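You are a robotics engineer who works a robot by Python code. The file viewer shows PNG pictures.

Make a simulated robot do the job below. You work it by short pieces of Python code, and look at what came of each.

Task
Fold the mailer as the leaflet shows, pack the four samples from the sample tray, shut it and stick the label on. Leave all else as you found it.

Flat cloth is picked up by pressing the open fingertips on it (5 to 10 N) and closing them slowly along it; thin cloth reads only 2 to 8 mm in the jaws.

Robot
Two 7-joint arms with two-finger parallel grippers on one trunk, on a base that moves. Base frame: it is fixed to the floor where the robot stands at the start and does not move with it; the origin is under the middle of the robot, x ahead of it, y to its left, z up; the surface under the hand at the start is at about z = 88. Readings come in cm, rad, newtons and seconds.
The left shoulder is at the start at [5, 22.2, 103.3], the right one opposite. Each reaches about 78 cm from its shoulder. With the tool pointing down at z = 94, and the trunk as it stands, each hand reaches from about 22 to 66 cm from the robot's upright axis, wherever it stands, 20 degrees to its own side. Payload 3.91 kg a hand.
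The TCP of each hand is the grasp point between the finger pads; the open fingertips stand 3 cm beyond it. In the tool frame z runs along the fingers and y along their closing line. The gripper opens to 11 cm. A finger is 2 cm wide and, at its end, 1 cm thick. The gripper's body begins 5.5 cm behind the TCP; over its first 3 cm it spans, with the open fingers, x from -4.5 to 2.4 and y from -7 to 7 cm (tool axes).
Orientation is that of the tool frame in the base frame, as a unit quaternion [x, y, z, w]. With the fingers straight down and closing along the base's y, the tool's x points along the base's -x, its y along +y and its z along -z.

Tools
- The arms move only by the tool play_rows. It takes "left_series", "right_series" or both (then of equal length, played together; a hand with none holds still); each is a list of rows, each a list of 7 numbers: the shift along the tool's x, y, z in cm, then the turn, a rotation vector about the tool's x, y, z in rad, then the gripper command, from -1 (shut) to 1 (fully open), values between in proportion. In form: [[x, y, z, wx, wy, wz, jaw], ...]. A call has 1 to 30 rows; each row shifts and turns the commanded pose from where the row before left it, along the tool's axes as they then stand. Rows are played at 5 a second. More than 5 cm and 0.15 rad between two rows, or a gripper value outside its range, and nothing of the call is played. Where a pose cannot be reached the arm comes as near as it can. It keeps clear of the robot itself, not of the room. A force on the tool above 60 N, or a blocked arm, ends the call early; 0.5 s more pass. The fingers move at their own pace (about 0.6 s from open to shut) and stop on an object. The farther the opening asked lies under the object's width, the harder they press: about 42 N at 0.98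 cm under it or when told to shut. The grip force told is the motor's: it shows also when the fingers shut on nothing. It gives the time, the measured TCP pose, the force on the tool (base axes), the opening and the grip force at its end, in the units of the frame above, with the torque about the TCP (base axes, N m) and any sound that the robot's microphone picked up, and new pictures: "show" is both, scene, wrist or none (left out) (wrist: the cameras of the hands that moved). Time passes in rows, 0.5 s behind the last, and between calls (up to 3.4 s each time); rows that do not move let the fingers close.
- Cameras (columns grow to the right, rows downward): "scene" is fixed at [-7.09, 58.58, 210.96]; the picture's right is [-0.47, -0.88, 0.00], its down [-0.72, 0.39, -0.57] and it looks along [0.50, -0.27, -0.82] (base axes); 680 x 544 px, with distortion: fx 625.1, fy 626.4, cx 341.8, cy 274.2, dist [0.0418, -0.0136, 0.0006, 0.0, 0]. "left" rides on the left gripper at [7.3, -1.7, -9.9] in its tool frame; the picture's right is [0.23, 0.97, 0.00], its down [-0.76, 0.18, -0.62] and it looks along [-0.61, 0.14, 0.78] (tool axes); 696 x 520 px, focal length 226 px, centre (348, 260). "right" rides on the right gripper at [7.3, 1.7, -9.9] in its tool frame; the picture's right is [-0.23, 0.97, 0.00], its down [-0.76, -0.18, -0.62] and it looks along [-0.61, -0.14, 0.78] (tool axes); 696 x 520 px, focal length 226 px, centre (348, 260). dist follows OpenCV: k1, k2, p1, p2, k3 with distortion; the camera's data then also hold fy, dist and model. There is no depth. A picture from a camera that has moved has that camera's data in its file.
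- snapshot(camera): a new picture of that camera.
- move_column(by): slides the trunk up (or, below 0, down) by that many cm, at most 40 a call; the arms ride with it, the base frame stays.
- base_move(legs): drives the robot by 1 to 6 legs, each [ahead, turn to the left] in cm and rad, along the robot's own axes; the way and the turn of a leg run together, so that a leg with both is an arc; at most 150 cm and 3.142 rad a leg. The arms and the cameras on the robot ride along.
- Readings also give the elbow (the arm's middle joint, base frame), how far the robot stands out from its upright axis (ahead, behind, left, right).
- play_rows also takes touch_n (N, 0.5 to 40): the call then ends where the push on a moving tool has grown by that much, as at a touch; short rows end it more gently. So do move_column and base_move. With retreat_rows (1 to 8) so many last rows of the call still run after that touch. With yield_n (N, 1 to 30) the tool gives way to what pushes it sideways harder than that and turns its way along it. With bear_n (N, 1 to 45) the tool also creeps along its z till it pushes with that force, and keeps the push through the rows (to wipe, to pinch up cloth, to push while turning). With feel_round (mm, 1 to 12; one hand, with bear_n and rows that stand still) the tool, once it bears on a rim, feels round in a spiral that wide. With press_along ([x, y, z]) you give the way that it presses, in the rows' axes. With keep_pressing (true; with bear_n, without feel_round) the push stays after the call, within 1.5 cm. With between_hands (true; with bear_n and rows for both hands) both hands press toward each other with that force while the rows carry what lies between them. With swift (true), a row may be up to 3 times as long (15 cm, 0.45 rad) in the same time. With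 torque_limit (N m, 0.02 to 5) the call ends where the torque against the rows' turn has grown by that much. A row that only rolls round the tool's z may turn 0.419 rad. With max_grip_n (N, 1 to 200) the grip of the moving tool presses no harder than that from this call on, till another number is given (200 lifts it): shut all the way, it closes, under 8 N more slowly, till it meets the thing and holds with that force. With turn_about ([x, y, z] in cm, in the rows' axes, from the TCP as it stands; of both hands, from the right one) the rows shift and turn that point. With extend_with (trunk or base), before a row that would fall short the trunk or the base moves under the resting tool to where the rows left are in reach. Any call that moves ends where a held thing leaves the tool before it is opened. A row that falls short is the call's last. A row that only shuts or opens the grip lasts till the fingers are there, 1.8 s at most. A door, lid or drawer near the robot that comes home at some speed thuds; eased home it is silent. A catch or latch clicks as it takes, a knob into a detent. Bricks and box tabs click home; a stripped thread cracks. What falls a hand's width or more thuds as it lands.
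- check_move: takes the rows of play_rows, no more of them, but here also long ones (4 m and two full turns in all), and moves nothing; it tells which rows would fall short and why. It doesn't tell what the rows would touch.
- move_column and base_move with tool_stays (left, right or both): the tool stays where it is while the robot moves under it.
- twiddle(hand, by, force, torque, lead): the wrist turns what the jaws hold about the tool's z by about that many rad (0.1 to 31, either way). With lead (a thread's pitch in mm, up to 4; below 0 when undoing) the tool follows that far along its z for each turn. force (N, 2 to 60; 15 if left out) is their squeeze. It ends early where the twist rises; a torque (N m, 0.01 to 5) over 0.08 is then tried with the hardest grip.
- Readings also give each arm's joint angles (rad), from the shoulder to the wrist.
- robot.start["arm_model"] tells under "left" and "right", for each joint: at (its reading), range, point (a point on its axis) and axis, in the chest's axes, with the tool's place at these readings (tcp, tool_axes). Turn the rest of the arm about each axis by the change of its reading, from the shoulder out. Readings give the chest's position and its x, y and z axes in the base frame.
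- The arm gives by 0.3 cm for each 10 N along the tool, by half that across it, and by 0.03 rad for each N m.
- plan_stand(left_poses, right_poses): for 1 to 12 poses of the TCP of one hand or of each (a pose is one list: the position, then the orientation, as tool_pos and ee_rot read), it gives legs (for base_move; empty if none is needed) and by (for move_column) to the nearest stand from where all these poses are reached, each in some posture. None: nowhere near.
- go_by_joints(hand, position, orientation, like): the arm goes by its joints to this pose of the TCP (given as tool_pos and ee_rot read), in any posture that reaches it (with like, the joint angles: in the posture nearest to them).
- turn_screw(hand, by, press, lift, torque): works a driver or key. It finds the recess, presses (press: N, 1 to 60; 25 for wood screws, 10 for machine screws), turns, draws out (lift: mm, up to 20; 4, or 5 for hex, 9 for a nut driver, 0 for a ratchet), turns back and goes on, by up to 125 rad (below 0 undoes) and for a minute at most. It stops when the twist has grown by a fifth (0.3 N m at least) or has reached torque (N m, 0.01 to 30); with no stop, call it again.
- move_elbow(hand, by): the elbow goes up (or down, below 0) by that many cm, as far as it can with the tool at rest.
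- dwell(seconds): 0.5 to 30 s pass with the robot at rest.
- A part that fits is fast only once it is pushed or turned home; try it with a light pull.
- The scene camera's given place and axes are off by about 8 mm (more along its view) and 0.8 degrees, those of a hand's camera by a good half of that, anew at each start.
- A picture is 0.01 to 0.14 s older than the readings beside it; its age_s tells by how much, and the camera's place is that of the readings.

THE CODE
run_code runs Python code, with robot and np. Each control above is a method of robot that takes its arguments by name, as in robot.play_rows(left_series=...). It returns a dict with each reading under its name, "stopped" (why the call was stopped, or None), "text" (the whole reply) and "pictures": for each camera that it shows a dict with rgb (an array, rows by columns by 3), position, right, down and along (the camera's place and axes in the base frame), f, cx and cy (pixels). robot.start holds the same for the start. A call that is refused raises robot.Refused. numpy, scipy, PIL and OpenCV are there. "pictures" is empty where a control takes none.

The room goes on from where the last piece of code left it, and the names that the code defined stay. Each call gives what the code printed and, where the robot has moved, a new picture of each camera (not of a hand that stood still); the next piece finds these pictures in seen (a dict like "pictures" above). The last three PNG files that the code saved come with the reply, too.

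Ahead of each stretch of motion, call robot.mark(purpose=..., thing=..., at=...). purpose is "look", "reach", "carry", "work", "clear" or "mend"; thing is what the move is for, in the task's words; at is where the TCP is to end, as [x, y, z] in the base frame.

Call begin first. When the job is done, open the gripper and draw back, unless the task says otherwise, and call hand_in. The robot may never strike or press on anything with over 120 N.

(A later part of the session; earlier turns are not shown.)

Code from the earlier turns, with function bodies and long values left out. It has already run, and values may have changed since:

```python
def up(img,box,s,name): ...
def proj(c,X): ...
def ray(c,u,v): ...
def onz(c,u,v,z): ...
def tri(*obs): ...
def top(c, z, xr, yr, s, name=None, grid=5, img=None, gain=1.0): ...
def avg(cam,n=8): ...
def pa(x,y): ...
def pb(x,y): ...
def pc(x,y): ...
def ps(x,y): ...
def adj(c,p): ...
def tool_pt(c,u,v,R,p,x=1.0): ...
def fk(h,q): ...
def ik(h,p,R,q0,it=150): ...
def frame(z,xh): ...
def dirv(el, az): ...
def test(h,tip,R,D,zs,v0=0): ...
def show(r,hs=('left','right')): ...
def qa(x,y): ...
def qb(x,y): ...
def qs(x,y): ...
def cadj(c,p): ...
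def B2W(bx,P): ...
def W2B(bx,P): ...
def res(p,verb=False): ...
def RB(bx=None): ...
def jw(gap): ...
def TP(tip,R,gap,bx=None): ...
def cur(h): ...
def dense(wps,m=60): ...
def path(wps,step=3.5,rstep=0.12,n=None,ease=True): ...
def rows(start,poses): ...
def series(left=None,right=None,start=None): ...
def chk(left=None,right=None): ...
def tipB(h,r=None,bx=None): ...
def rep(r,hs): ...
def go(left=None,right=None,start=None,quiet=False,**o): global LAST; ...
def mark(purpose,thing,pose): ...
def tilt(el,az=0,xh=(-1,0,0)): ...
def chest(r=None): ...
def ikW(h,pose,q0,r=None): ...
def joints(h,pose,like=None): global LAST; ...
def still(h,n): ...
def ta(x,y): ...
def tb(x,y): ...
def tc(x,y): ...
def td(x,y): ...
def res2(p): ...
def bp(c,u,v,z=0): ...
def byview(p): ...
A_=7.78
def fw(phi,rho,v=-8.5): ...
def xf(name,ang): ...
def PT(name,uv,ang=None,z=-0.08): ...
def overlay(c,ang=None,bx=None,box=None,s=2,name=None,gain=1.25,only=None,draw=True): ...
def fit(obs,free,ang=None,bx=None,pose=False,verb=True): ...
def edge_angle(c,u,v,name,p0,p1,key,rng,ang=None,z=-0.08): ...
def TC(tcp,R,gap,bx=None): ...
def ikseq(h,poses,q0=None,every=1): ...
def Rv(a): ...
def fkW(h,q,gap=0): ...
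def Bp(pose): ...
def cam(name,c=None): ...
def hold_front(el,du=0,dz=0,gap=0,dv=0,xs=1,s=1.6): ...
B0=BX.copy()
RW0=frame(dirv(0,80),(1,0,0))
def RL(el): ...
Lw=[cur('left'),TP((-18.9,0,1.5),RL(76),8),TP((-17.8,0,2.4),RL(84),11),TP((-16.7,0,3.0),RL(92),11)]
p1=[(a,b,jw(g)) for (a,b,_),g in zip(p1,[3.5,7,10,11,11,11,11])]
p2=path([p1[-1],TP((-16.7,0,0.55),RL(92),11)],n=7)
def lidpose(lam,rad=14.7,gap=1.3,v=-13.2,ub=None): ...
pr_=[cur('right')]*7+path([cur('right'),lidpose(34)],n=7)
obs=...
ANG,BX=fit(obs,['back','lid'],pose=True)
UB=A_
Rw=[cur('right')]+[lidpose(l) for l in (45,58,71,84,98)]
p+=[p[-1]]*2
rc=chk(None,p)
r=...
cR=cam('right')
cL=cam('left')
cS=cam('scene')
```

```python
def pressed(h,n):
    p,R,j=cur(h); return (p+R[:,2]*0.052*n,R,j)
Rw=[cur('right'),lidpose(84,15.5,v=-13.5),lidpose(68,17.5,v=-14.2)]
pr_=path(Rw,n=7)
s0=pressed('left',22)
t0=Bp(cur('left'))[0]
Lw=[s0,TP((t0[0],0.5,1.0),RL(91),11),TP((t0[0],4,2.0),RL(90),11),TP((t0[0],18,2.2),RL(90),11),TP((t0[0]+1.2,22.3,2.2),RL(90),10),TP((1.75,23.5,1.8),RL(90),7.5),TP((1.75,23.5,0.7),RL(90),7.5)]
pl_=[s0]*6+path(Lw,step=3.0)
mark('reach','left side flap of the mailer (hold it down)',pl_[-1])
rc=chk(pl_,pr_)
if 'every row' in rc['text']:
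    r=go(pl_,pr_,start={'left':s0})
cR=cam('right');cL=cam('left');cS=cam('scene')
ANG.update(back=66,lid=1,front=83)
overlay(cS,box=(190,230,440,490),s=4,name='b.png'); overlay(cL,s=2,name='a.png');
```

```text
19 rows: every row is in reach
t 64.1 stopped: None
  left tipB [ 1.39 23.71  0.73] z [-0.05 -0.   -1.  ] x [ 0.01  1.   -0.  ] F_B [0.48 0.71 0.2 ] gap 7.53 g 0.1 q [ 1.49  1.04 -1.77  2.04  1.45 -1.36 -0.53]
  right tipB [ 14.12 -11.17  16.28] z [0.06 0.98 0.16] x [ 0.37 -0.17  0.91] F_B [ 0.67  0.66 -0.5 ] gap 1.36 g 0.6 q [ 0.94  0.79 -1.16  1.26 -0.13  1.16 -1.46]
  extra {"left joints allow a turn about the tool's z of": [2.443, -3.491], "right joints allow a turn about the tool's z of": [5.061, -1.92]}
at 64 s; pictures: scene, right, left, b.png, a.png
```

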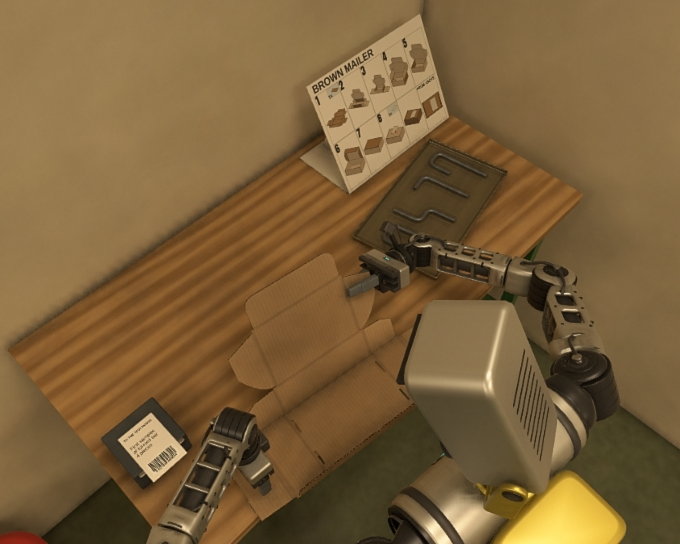

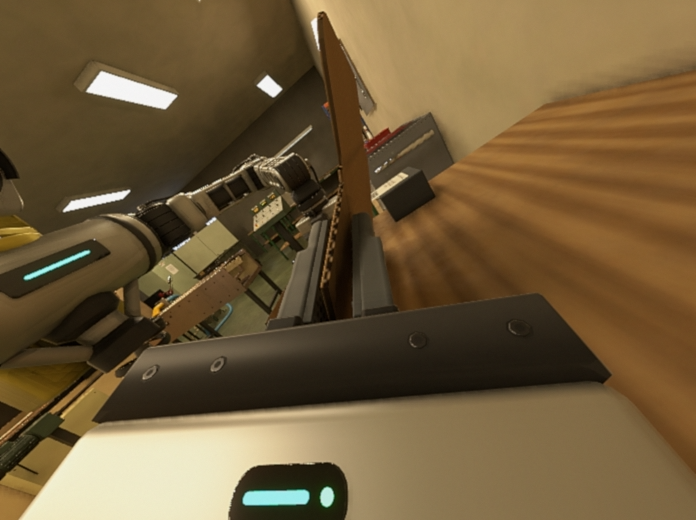

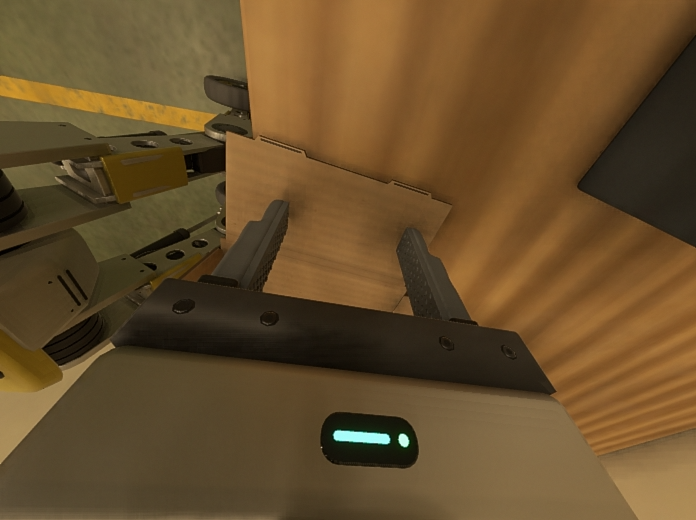

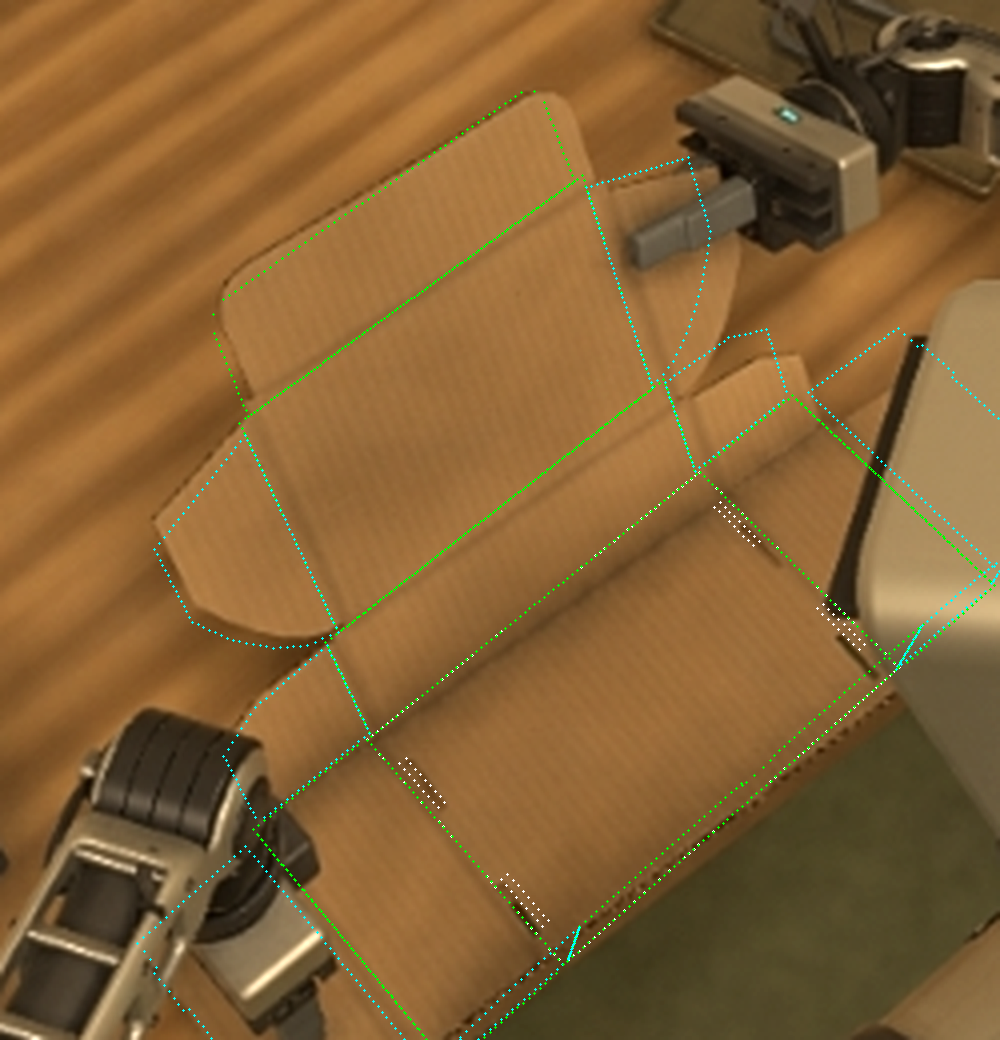

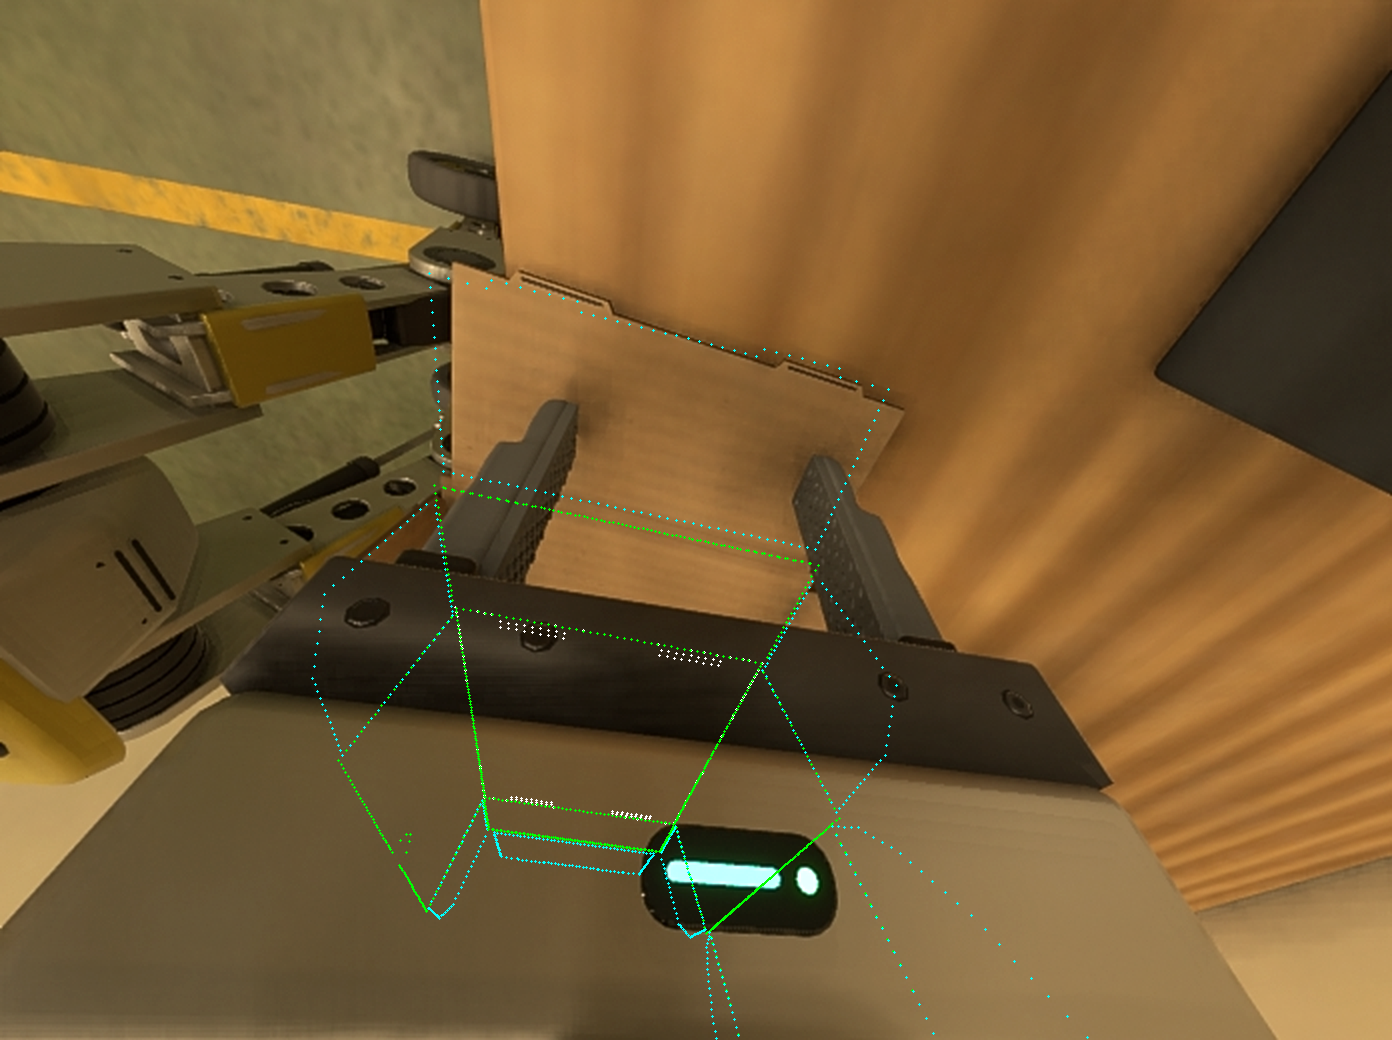

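```python
def SO(x,y,n,q,box=(190,230),s=4,c=None): return (c or cS,box[0]+x/s,box[1]+y/s,n,q)
obs=[(cL,452/2,262/2,'innL',(-7.05,26.9)),(cL,906/2,409/2,'innL',(7.05,26.9)),(cL,612/2,315/2,'innL',(-2.7,26.9)),(cL,778/2,367/2,'innL',(2.7,26.9)),
 SO(876,677,'base',(-5.65,-11.19)),SO(838,636,'base',(-2.5,-11.19)),SO(781,566,'base',(2.5,-11.19)),SO(536,934,'base',(-5.65,11.19)),
 SO(153,520,'wingL',(26.8,17.05)),SO(716,165,'wingR',(26.8,-17.05)),SO(335,632,'lid',(15.1,10.77)),SO(801,356,'earBR',(13.27,-18.75)),SO(592,178,'lid',(30,-10.5)),SO(250,400,'lid',(30,10.5))]
ANG,BX=fit(obs,['back','lid'],pose=True)
print(tipB('left'),tipB('right'),Bp(cur('right'))[1].T)
EDGE=B2W(B0,[[-14.0+0.073*25,-25,0],[-14.0-0.073*25,25,0]]); print('edge',W2B(BX,EDGE))
overlay(cS,box=(190,230,440,530),s=4,name='b.png'); overlay(cL,s=2,name='a.png');
```

```text
{'back': np.float64(65.3), 'lid': np.float64(-5.1)} [35.84 31.26 88.44  0.17] deg 9.51 res [[2.8, -0.2], [-0.9, -0.6], [-1.1, -1.8], [1.0, 0.1], [0.7, -0.2], [0.5, -0.9], [-0.3, -0.2], [1.5, -0.1], [1.1, 0.4], [-0.8, 0.0], [4.1, -1.0], [0.2, -1.4], [1.0, -0.2], [-0.3, -1.0]]
[ 0.8  23.72  0.73] [ 15.86 -10.21  16.28] [[ 0.38 -0.15  0.91]
 [ 0.92  0.07 -0.37]
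 [-0.01  0.99  0.16]]
edge [[  1.8  -24.94   0.  ]
 [ -5.18  24.7    0.  ]]
at 64 s; pictures: b.png, a.png
```

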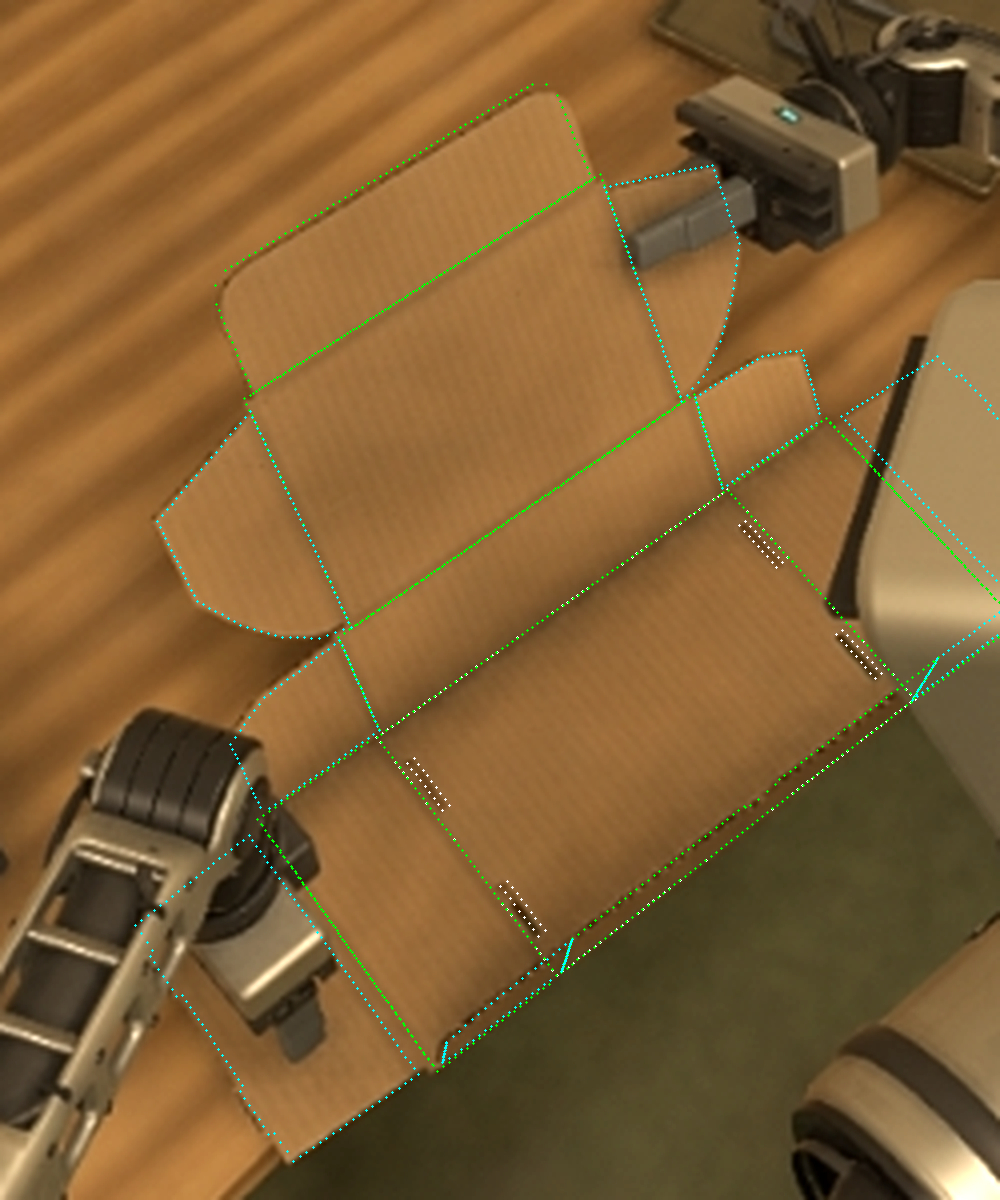

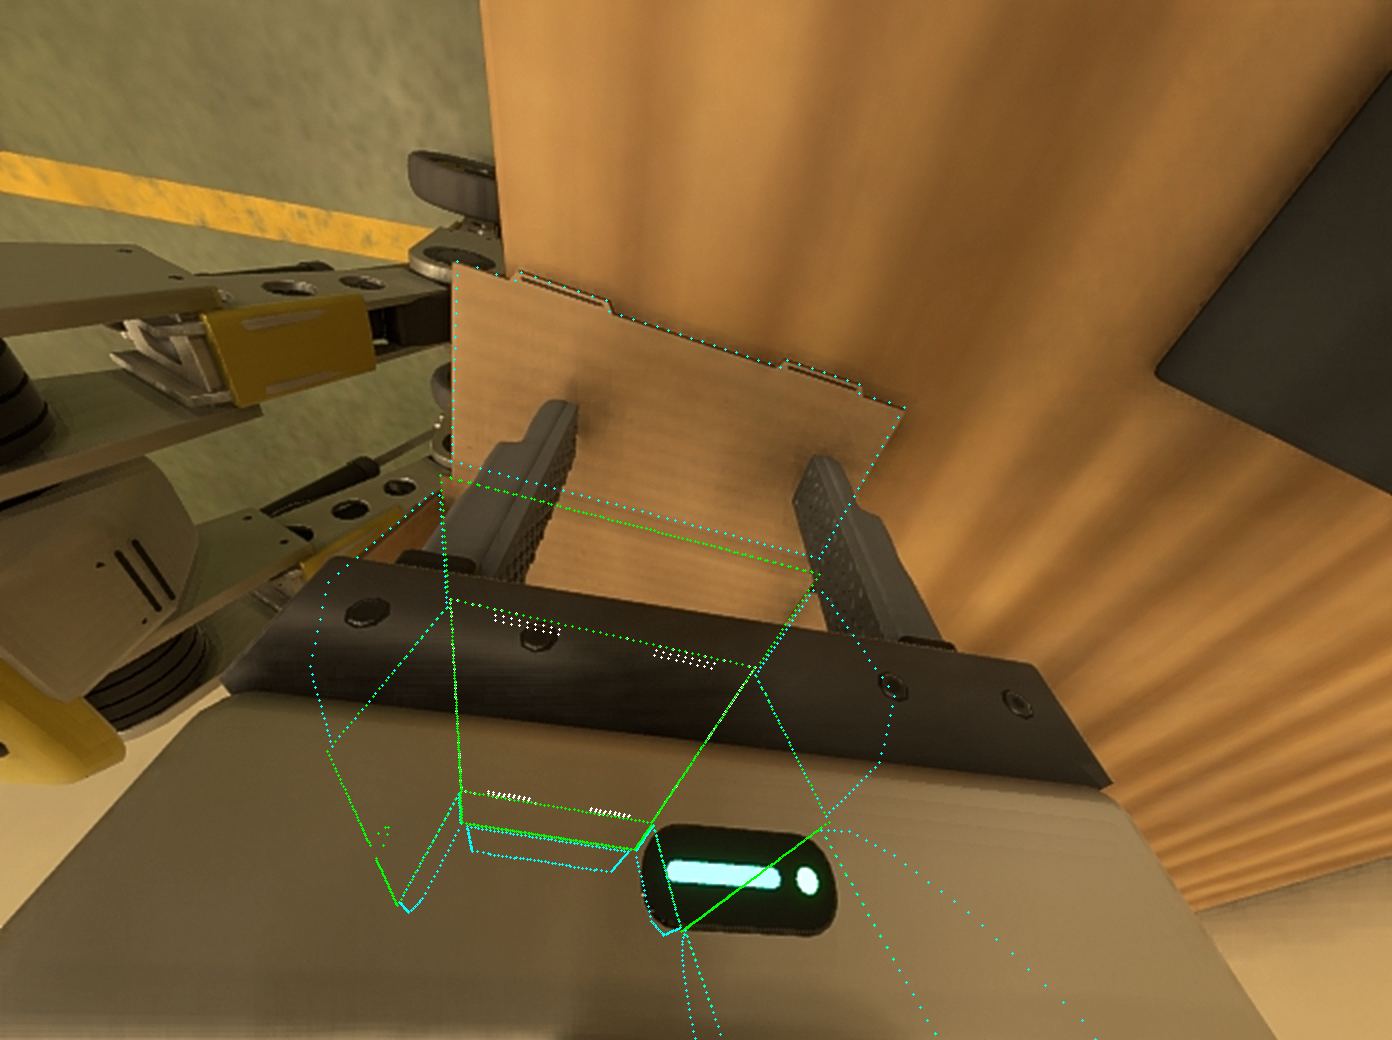

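```python
pose=TP((1.5,23.6,0.35),RL(90),7.5)
mark('work','left side flap of the mailer (hold it down)',pose)
go(left=path([cur('left'),pose],n=2),quiet=True)
r=go(left=still('left',5),bear_n=35,keep_pressing=True)
Rw=[cur('right')]+[lidpose(l,17.8,v=v) for l,v in ((72,-13.6),(85,-14),(100,-14.2),(112,-14.2),(124,-14.2),(134,-14.2))]
p=path(Rw,step=2.2,rstep=0.12); p+=[p[-1]]*3
mark('work','back wall of the mailer',p[-1])
rc=chk(None,p)
if 'every row' in rc['text']: r=go(right=p)
cR=cam('right');cL=cam('left');cS=cam('scene')
ANG.update(back=131,lid=3,front=83)
overlay(cS,box=(190,260,440,530),s=4,name='b.png'); overlay(cL,s=2,name='a.png');
```

```text
t 66.1 stopped: None
  left tipB [ 1.73 23.46 -0.18] z [ 0.  0. -1.] x [0. 1. 0.] F_B [-5.26  4.33 34.4 ] gap 7.53 g 0.0 q [ 1.46  1.02 -1.78  2.03  1.38 -1.33 -0.58]
  extra {'left_mean force': [-2.44, 1.87, 18.82], 'left_still pressing with': 35, 'right_mean force': [0.52, 0.07, -0.15], "left joints allow a turn about the tool's z of": [2.443, -3.491]}
15 rows: every row is in reach
t 70.0 stopped: None
  right tipB [ -4.91 -11.28  12.42] z [-0.12  0.99  0.12] x [-0.68 -0.17  0.71] F_B [0.54 0.21 2.2 ] gap 1.37 g 0.7 q [ 0.31  1.17 -0.86  1.96 -0.24  1.02 -2.78]
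  extra {'left_mean force': [-4.85, 3.28, 35.48], 'left_still pressing with': 35, 'right_mean force': [0.59, -0.05, 1.43], "right joints allow a turn about the tool's z of": [6.283, -1.047]}
at 70 s; pictures: scene, right, left, b.png, a.png
```

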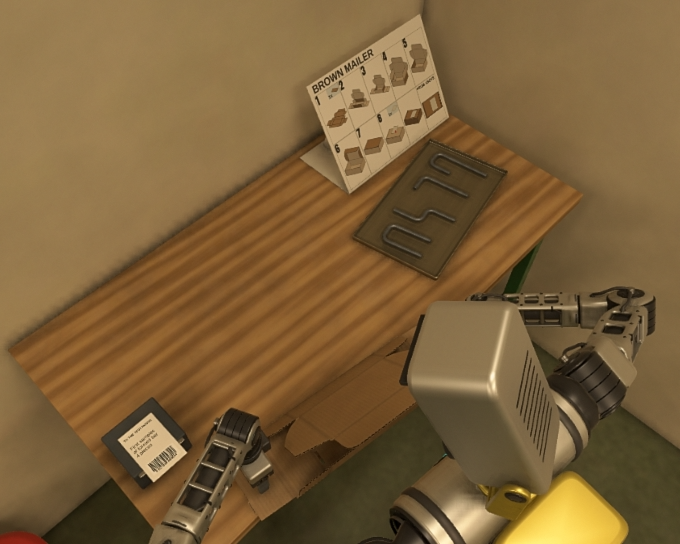

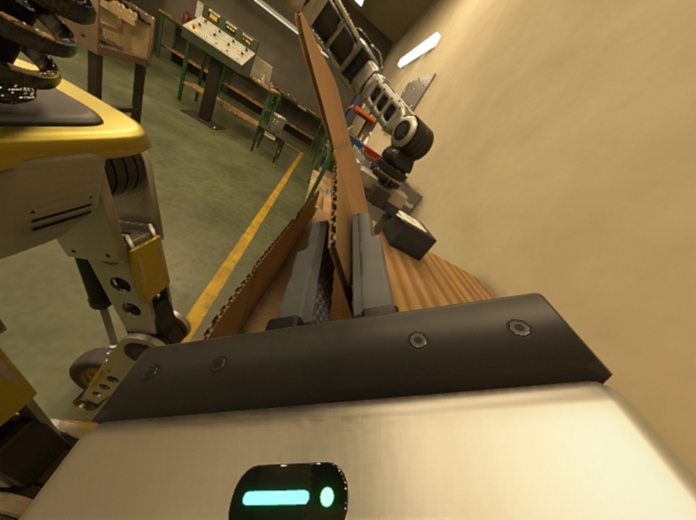

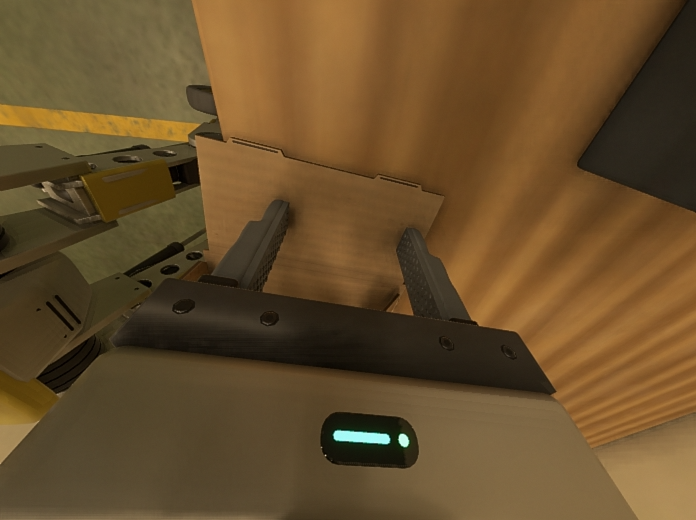

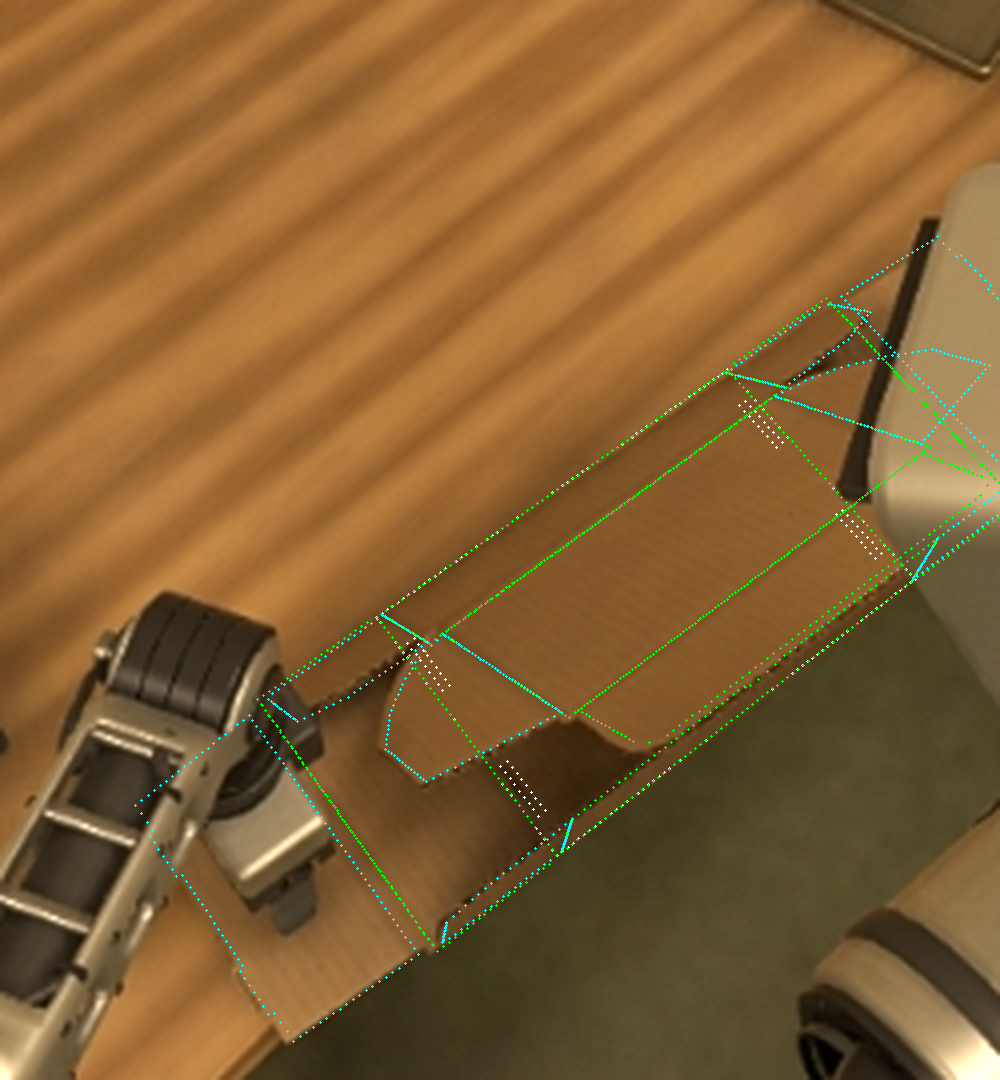

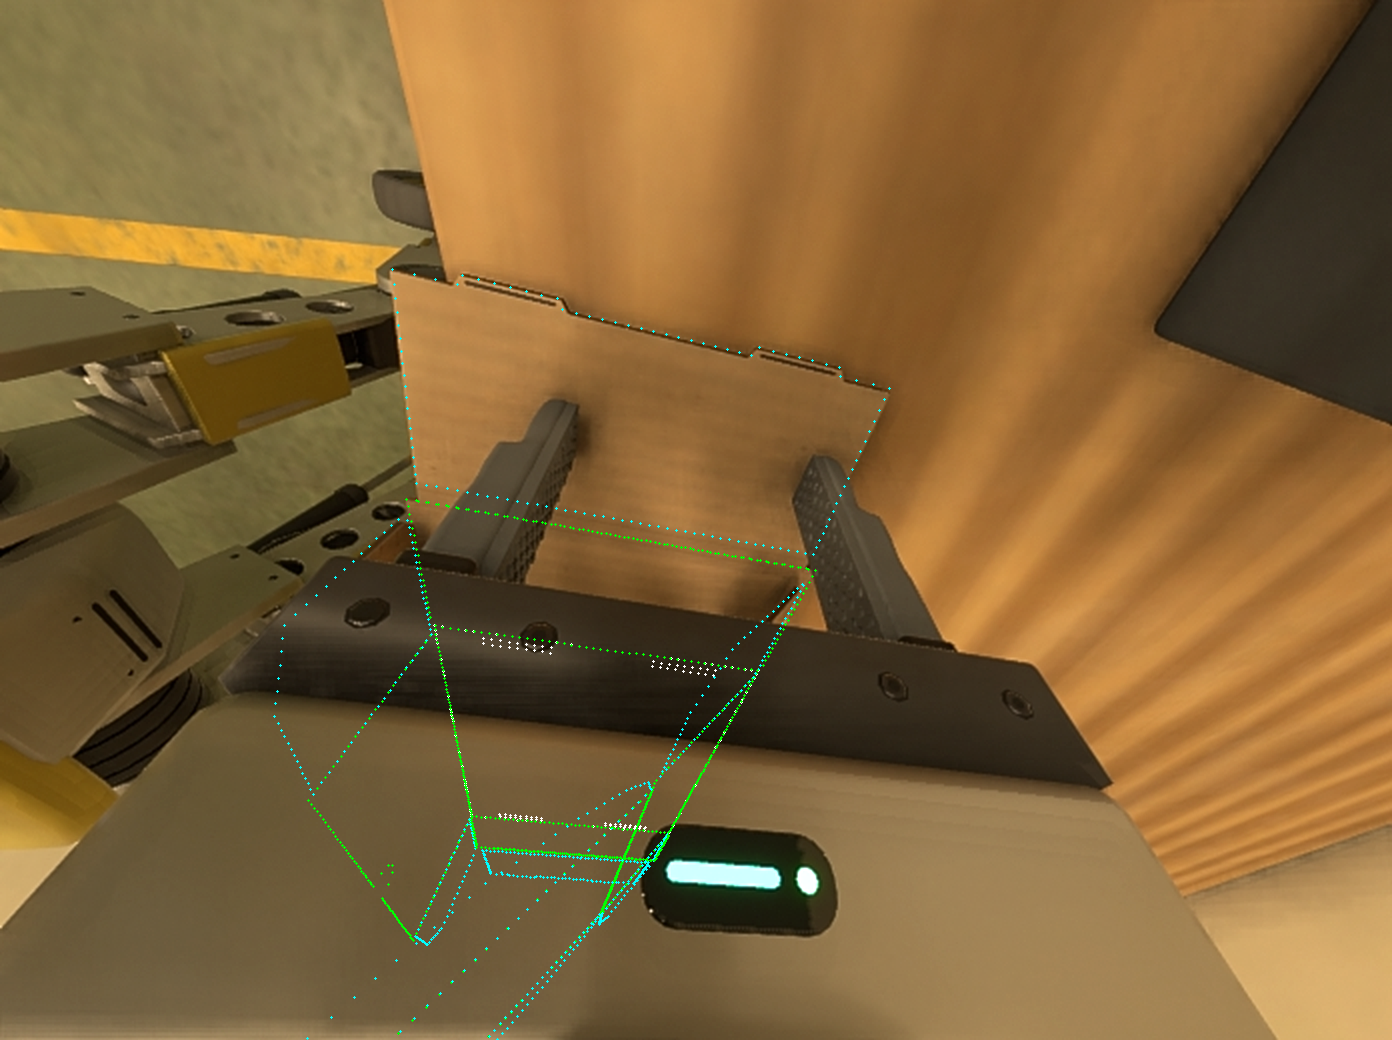

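```python
Rw=[cur('right')]+[lidpose(l,17.8,gap=g,v=v) for l,g,v in ((120,1.3,-14.2),(105,1.3,-14.2),(92,2.2,-14.3),(83,4.0,-15.0))]
RE0=frame(dirv(20,88),(0,0,1))
Rw+=[TP((8.6,-17.5,15.5),frame(dirv(2,84),(0.05,0,1)),4.2),TP((9.0,-20.0,12.5),RE0,4)]
p=path(Rw,step=2.6,rstep=0.135)
mark('clear','back wall and lid of the mailer',p[-1])
rc=chk(None,p)
if 'every row' in rc['text']: r=go(right=p)
cR=cam('right');cL=cam('left');cS=cam('scene')
ANG.update(back=87,lid=0,front=83)
overlay(cS,box=(190,260,440,530),s=4,name='b.png'); overlay(cR,s=2,name='a.png');
```

```text
13 rows: every row is in reach
t 73.0 stopped: None
  right tipB [  9.16 -20.11  12.53] z [ 0.03  0.94 -0.35] x [0.01 0.35 0.94] F_B [0.21 0.07 0.3 ] gap 4.05 g 0.0 q [ 0.91  1.21 -1.1   1.63 -0.56  1.1  -1.54]
  extra {'left_still pressing with': 35, "right joints allow a turn about the tool's z of": [5.061, -1.571]}
at 73 s; pictures: scene, right, b.png, a.png
```

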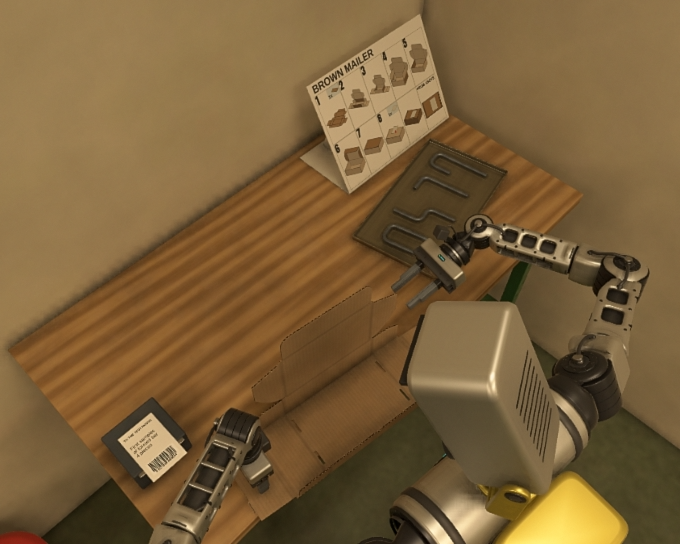

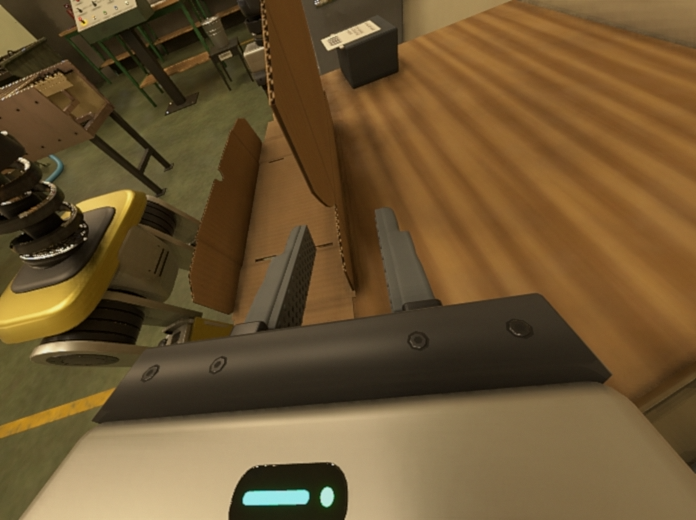

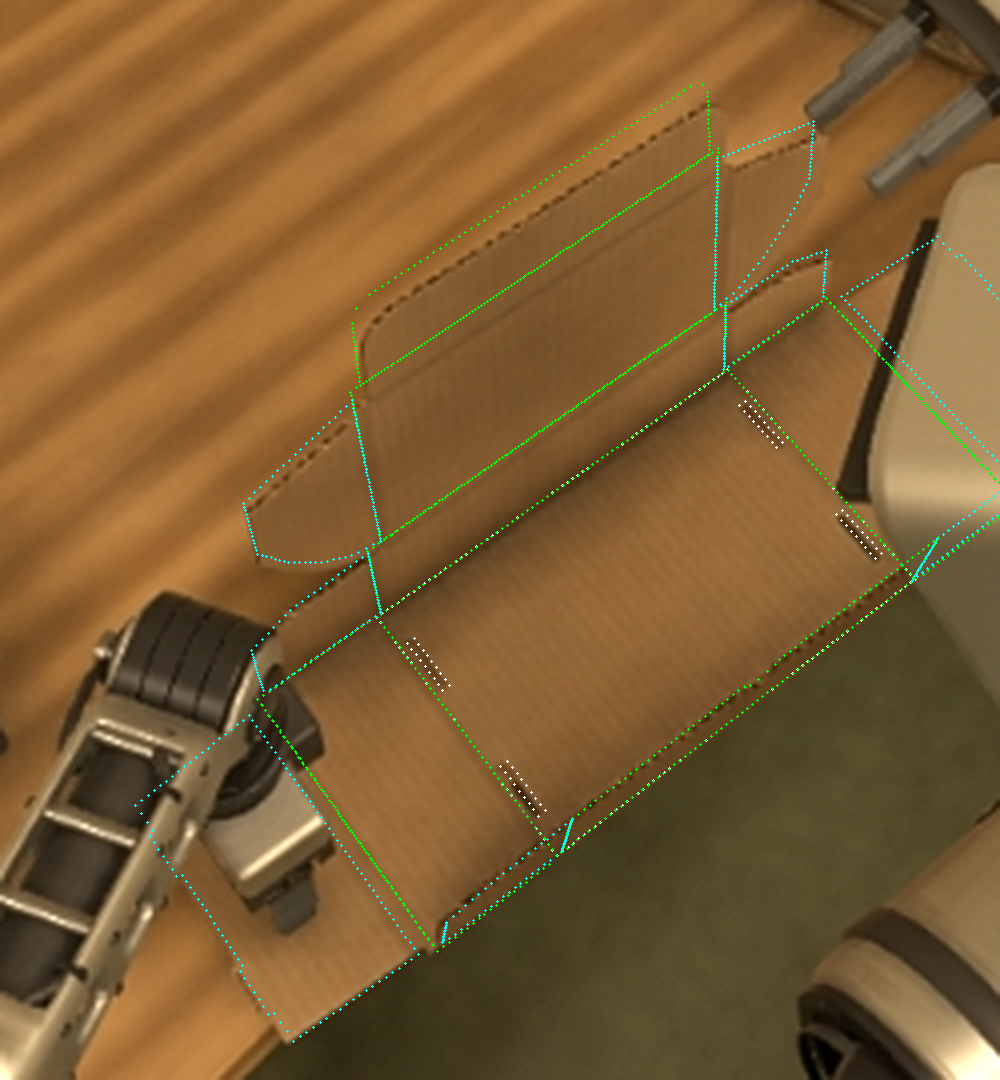

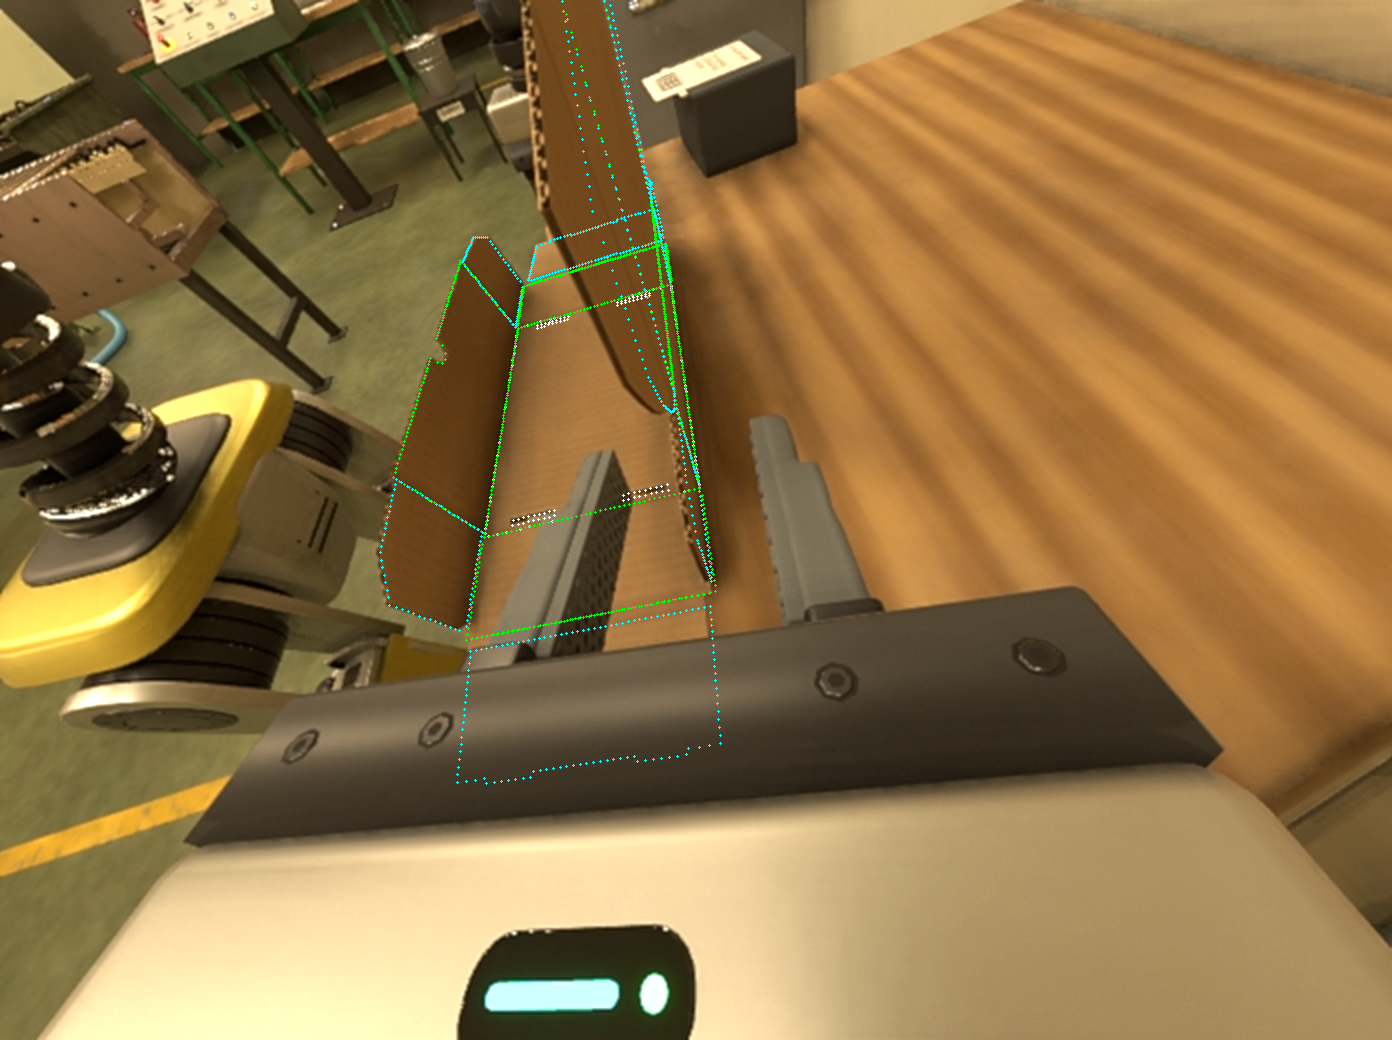

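```python
obs=[SO(246,514,'wingL',(26.8,17.05),box=(190,260)),SO(826,134,'wingR',(26.8,-17.05),box=(190,260)),SO(368,557,'back',(15.08,11.2),box=(190,260)),SO(726,310,'back',(15.08,-11.2),box=(190,260)),SO(726,168,'lid',(29.7,-10.5),box=(190,260)),SO(358,404,'lid',(29.7,10.5),box=(190,260)),
 (cR,674/2,411/2,'back',(15.08,-11.2)),(cR,543/2,205/2,'wingR',(26.8,-17.05)),(cR,686/2,540/2,'earBR',(13.27,-18.75)),(cR,378/2,552/2,'earFR',(-14.55,-16.25)),(cR,388/2,605/2,'earFR',(-13.27,-18.75)),(cR,436/2,340/2,'front',(-15.04,1.1)),(cR,474/2,237/2,'earFL',(-13.27,18.75))]
ANG,_=fit(obs,['back','lid','front','wingR'])
def earpose(f,s,psi,el,az,rho=5.2,z=2.6,wall=88,gap=0):
    "f: +1 back, -1 front; s: +1 left, -1 right. az given for the right side; mirrored for the left"
    ps_=np.radians(psi); e=np.array([-f*np.sin(ps_),s*np.cos(ps_),0]); m=np.array([f*np.cos(ps_),s*np.sin(ps_),0])
    d=dirv(el,-s*az); R=frame(d,(0,0,1))
    # support of the fingertip toward the ear
    sup=abs(R[:,0]@m)*1.0+abs(R[:,1]@m)*0.95
    c=np.array([f*(A_+z/np.tan(np.radians(wall))),s*11.58,z])
    return TP(c+rho*e+(sup+0.13)*m,R,gap)
def earback(s):
    return [earpose(1,s,p,el,az) for p,el,az in((-8,45,90),(15,45,90),(40,46,88),(65,52,80),(90,58,70),(112,61,62),(136,62,58))]
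EB=earback(-1)
Rw=[cur('right'),TP((10.2,-19.5,7),frame(dirv(36,90),(0,0,1)),1)]+EB
p=path(Rw,step=1.7,rstep=0.12); p+=[p[-1]]*1
for w in EB: print(Bp(w)[0])
chk(None,p);
```

```text
{'back': np.float64(89.9), 'lid': np.float64(-1.7), 'front': np.float64(81.8), 'wingR': np.float64(5.7)} [35.84 31.26 88.44  0.17] deg 9.51 res [[1.2, -0.2], [0.8, 1.0], [2.5, -1.2], [-0.3, 0.3], [-0.9, -1.0], [1.7, -0.4], [-2.7, -4.8], [0.5, 9.7], [2.7, 0.7], [0.0, 0.8], [0.1, 0.4], [-0.5, -0.4], [6.2, 0.6]]
[  9.75 -16.57   2.6 ]
[  7.71 -16.92   2.6 ]
[  5.54 -16.41   2.6 ]
[  3.72 -14.97   2.6 ]
[  2.67 -12.83   2.6 ]
[  2.64 -10.65   2.6 ]
[ 3.38 -8.68  2.6 ]
18 rows: every row is in reach
at 73 s; pictures: scene
```

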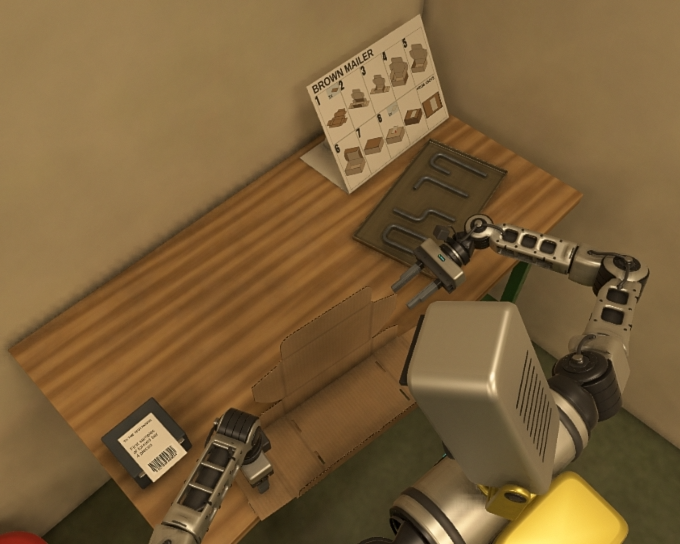

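```python
mark('work','back right ear of the mailer',p[-1])
r=go(right=p+[p[-1]])
c1=cam('right')
Rw=[cur('right'),earpose(1,-1,112,61,64),earpose(1,-1,90,58,72,rho=5.6),TP((1.2,-15.2,3.2),frame(dirv(54,82),(0,0,1)),0)]
p=path(Rw,step=2.0)
mark('clear','back right ear of the mailer',p[-1])
r=go(right=p)
cR=cam('right');cS=cam('scene')
ANG.update(back=89,lid=0,front=82,wingR=4)
overlay(c1,dict(ANG,earBR=136),s=2,name='a.png',only=['ear','back','base']); overlay(cR,dict(ANG,earBR=90),s=2,name='b.png',only=['ear','back','base']);overlay(cS,dict(ANG,earBR=90),box=(290,290,440,440),s=6,name='c.png',only=['ear','back','base']);
```

```text
t 76.2 stopped: stopped in row 15 (left hand): the force on the tool passed its limit at 104 N (the readings are from after the stop); the commanded pose is now the measured one
  right tipB [  3.36 -14.47   3.23] z [ 0.16  0.53 -0.83] x [0.23 0.8  0.56] F_B [-1.4   0.13 -0.4 ] gap 0.0 g 33.3 q [ 1.17  1.17 -1.49  2.17 -1.69  0.85 -0.32]
  extra {"right joints allow a turn about the tool's z of": [3.316, -2.618], 'stops so far': '1, the hardest at 104 N', 'stopped in row 15 (left hand)': 'the force on the tool passed its limit at 104 N (the readings are from after the stop); the commanded pose is now the measured one'}
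t 78.6 stopped: None
  right tipB [  1.11 -15.46   3.12] z [ 0.09  0.58 -0.81] x [0.12 0.8  0.59] F_B [-0.36 -0.34  0.4 ] gap 0.0 g 33.0 q [ 1.13  1.24 -1.48  2.18 -1.54  0.83 -0.59]
  extra {"right joints allow a turn about the tool's z of": [3.491, -2.269], 'stops so far': '1, the hardest at 104 N'}
at 79 s; hardest force stop 104 N; pictures: scene, right, left, a.png, b.png, c.png
```

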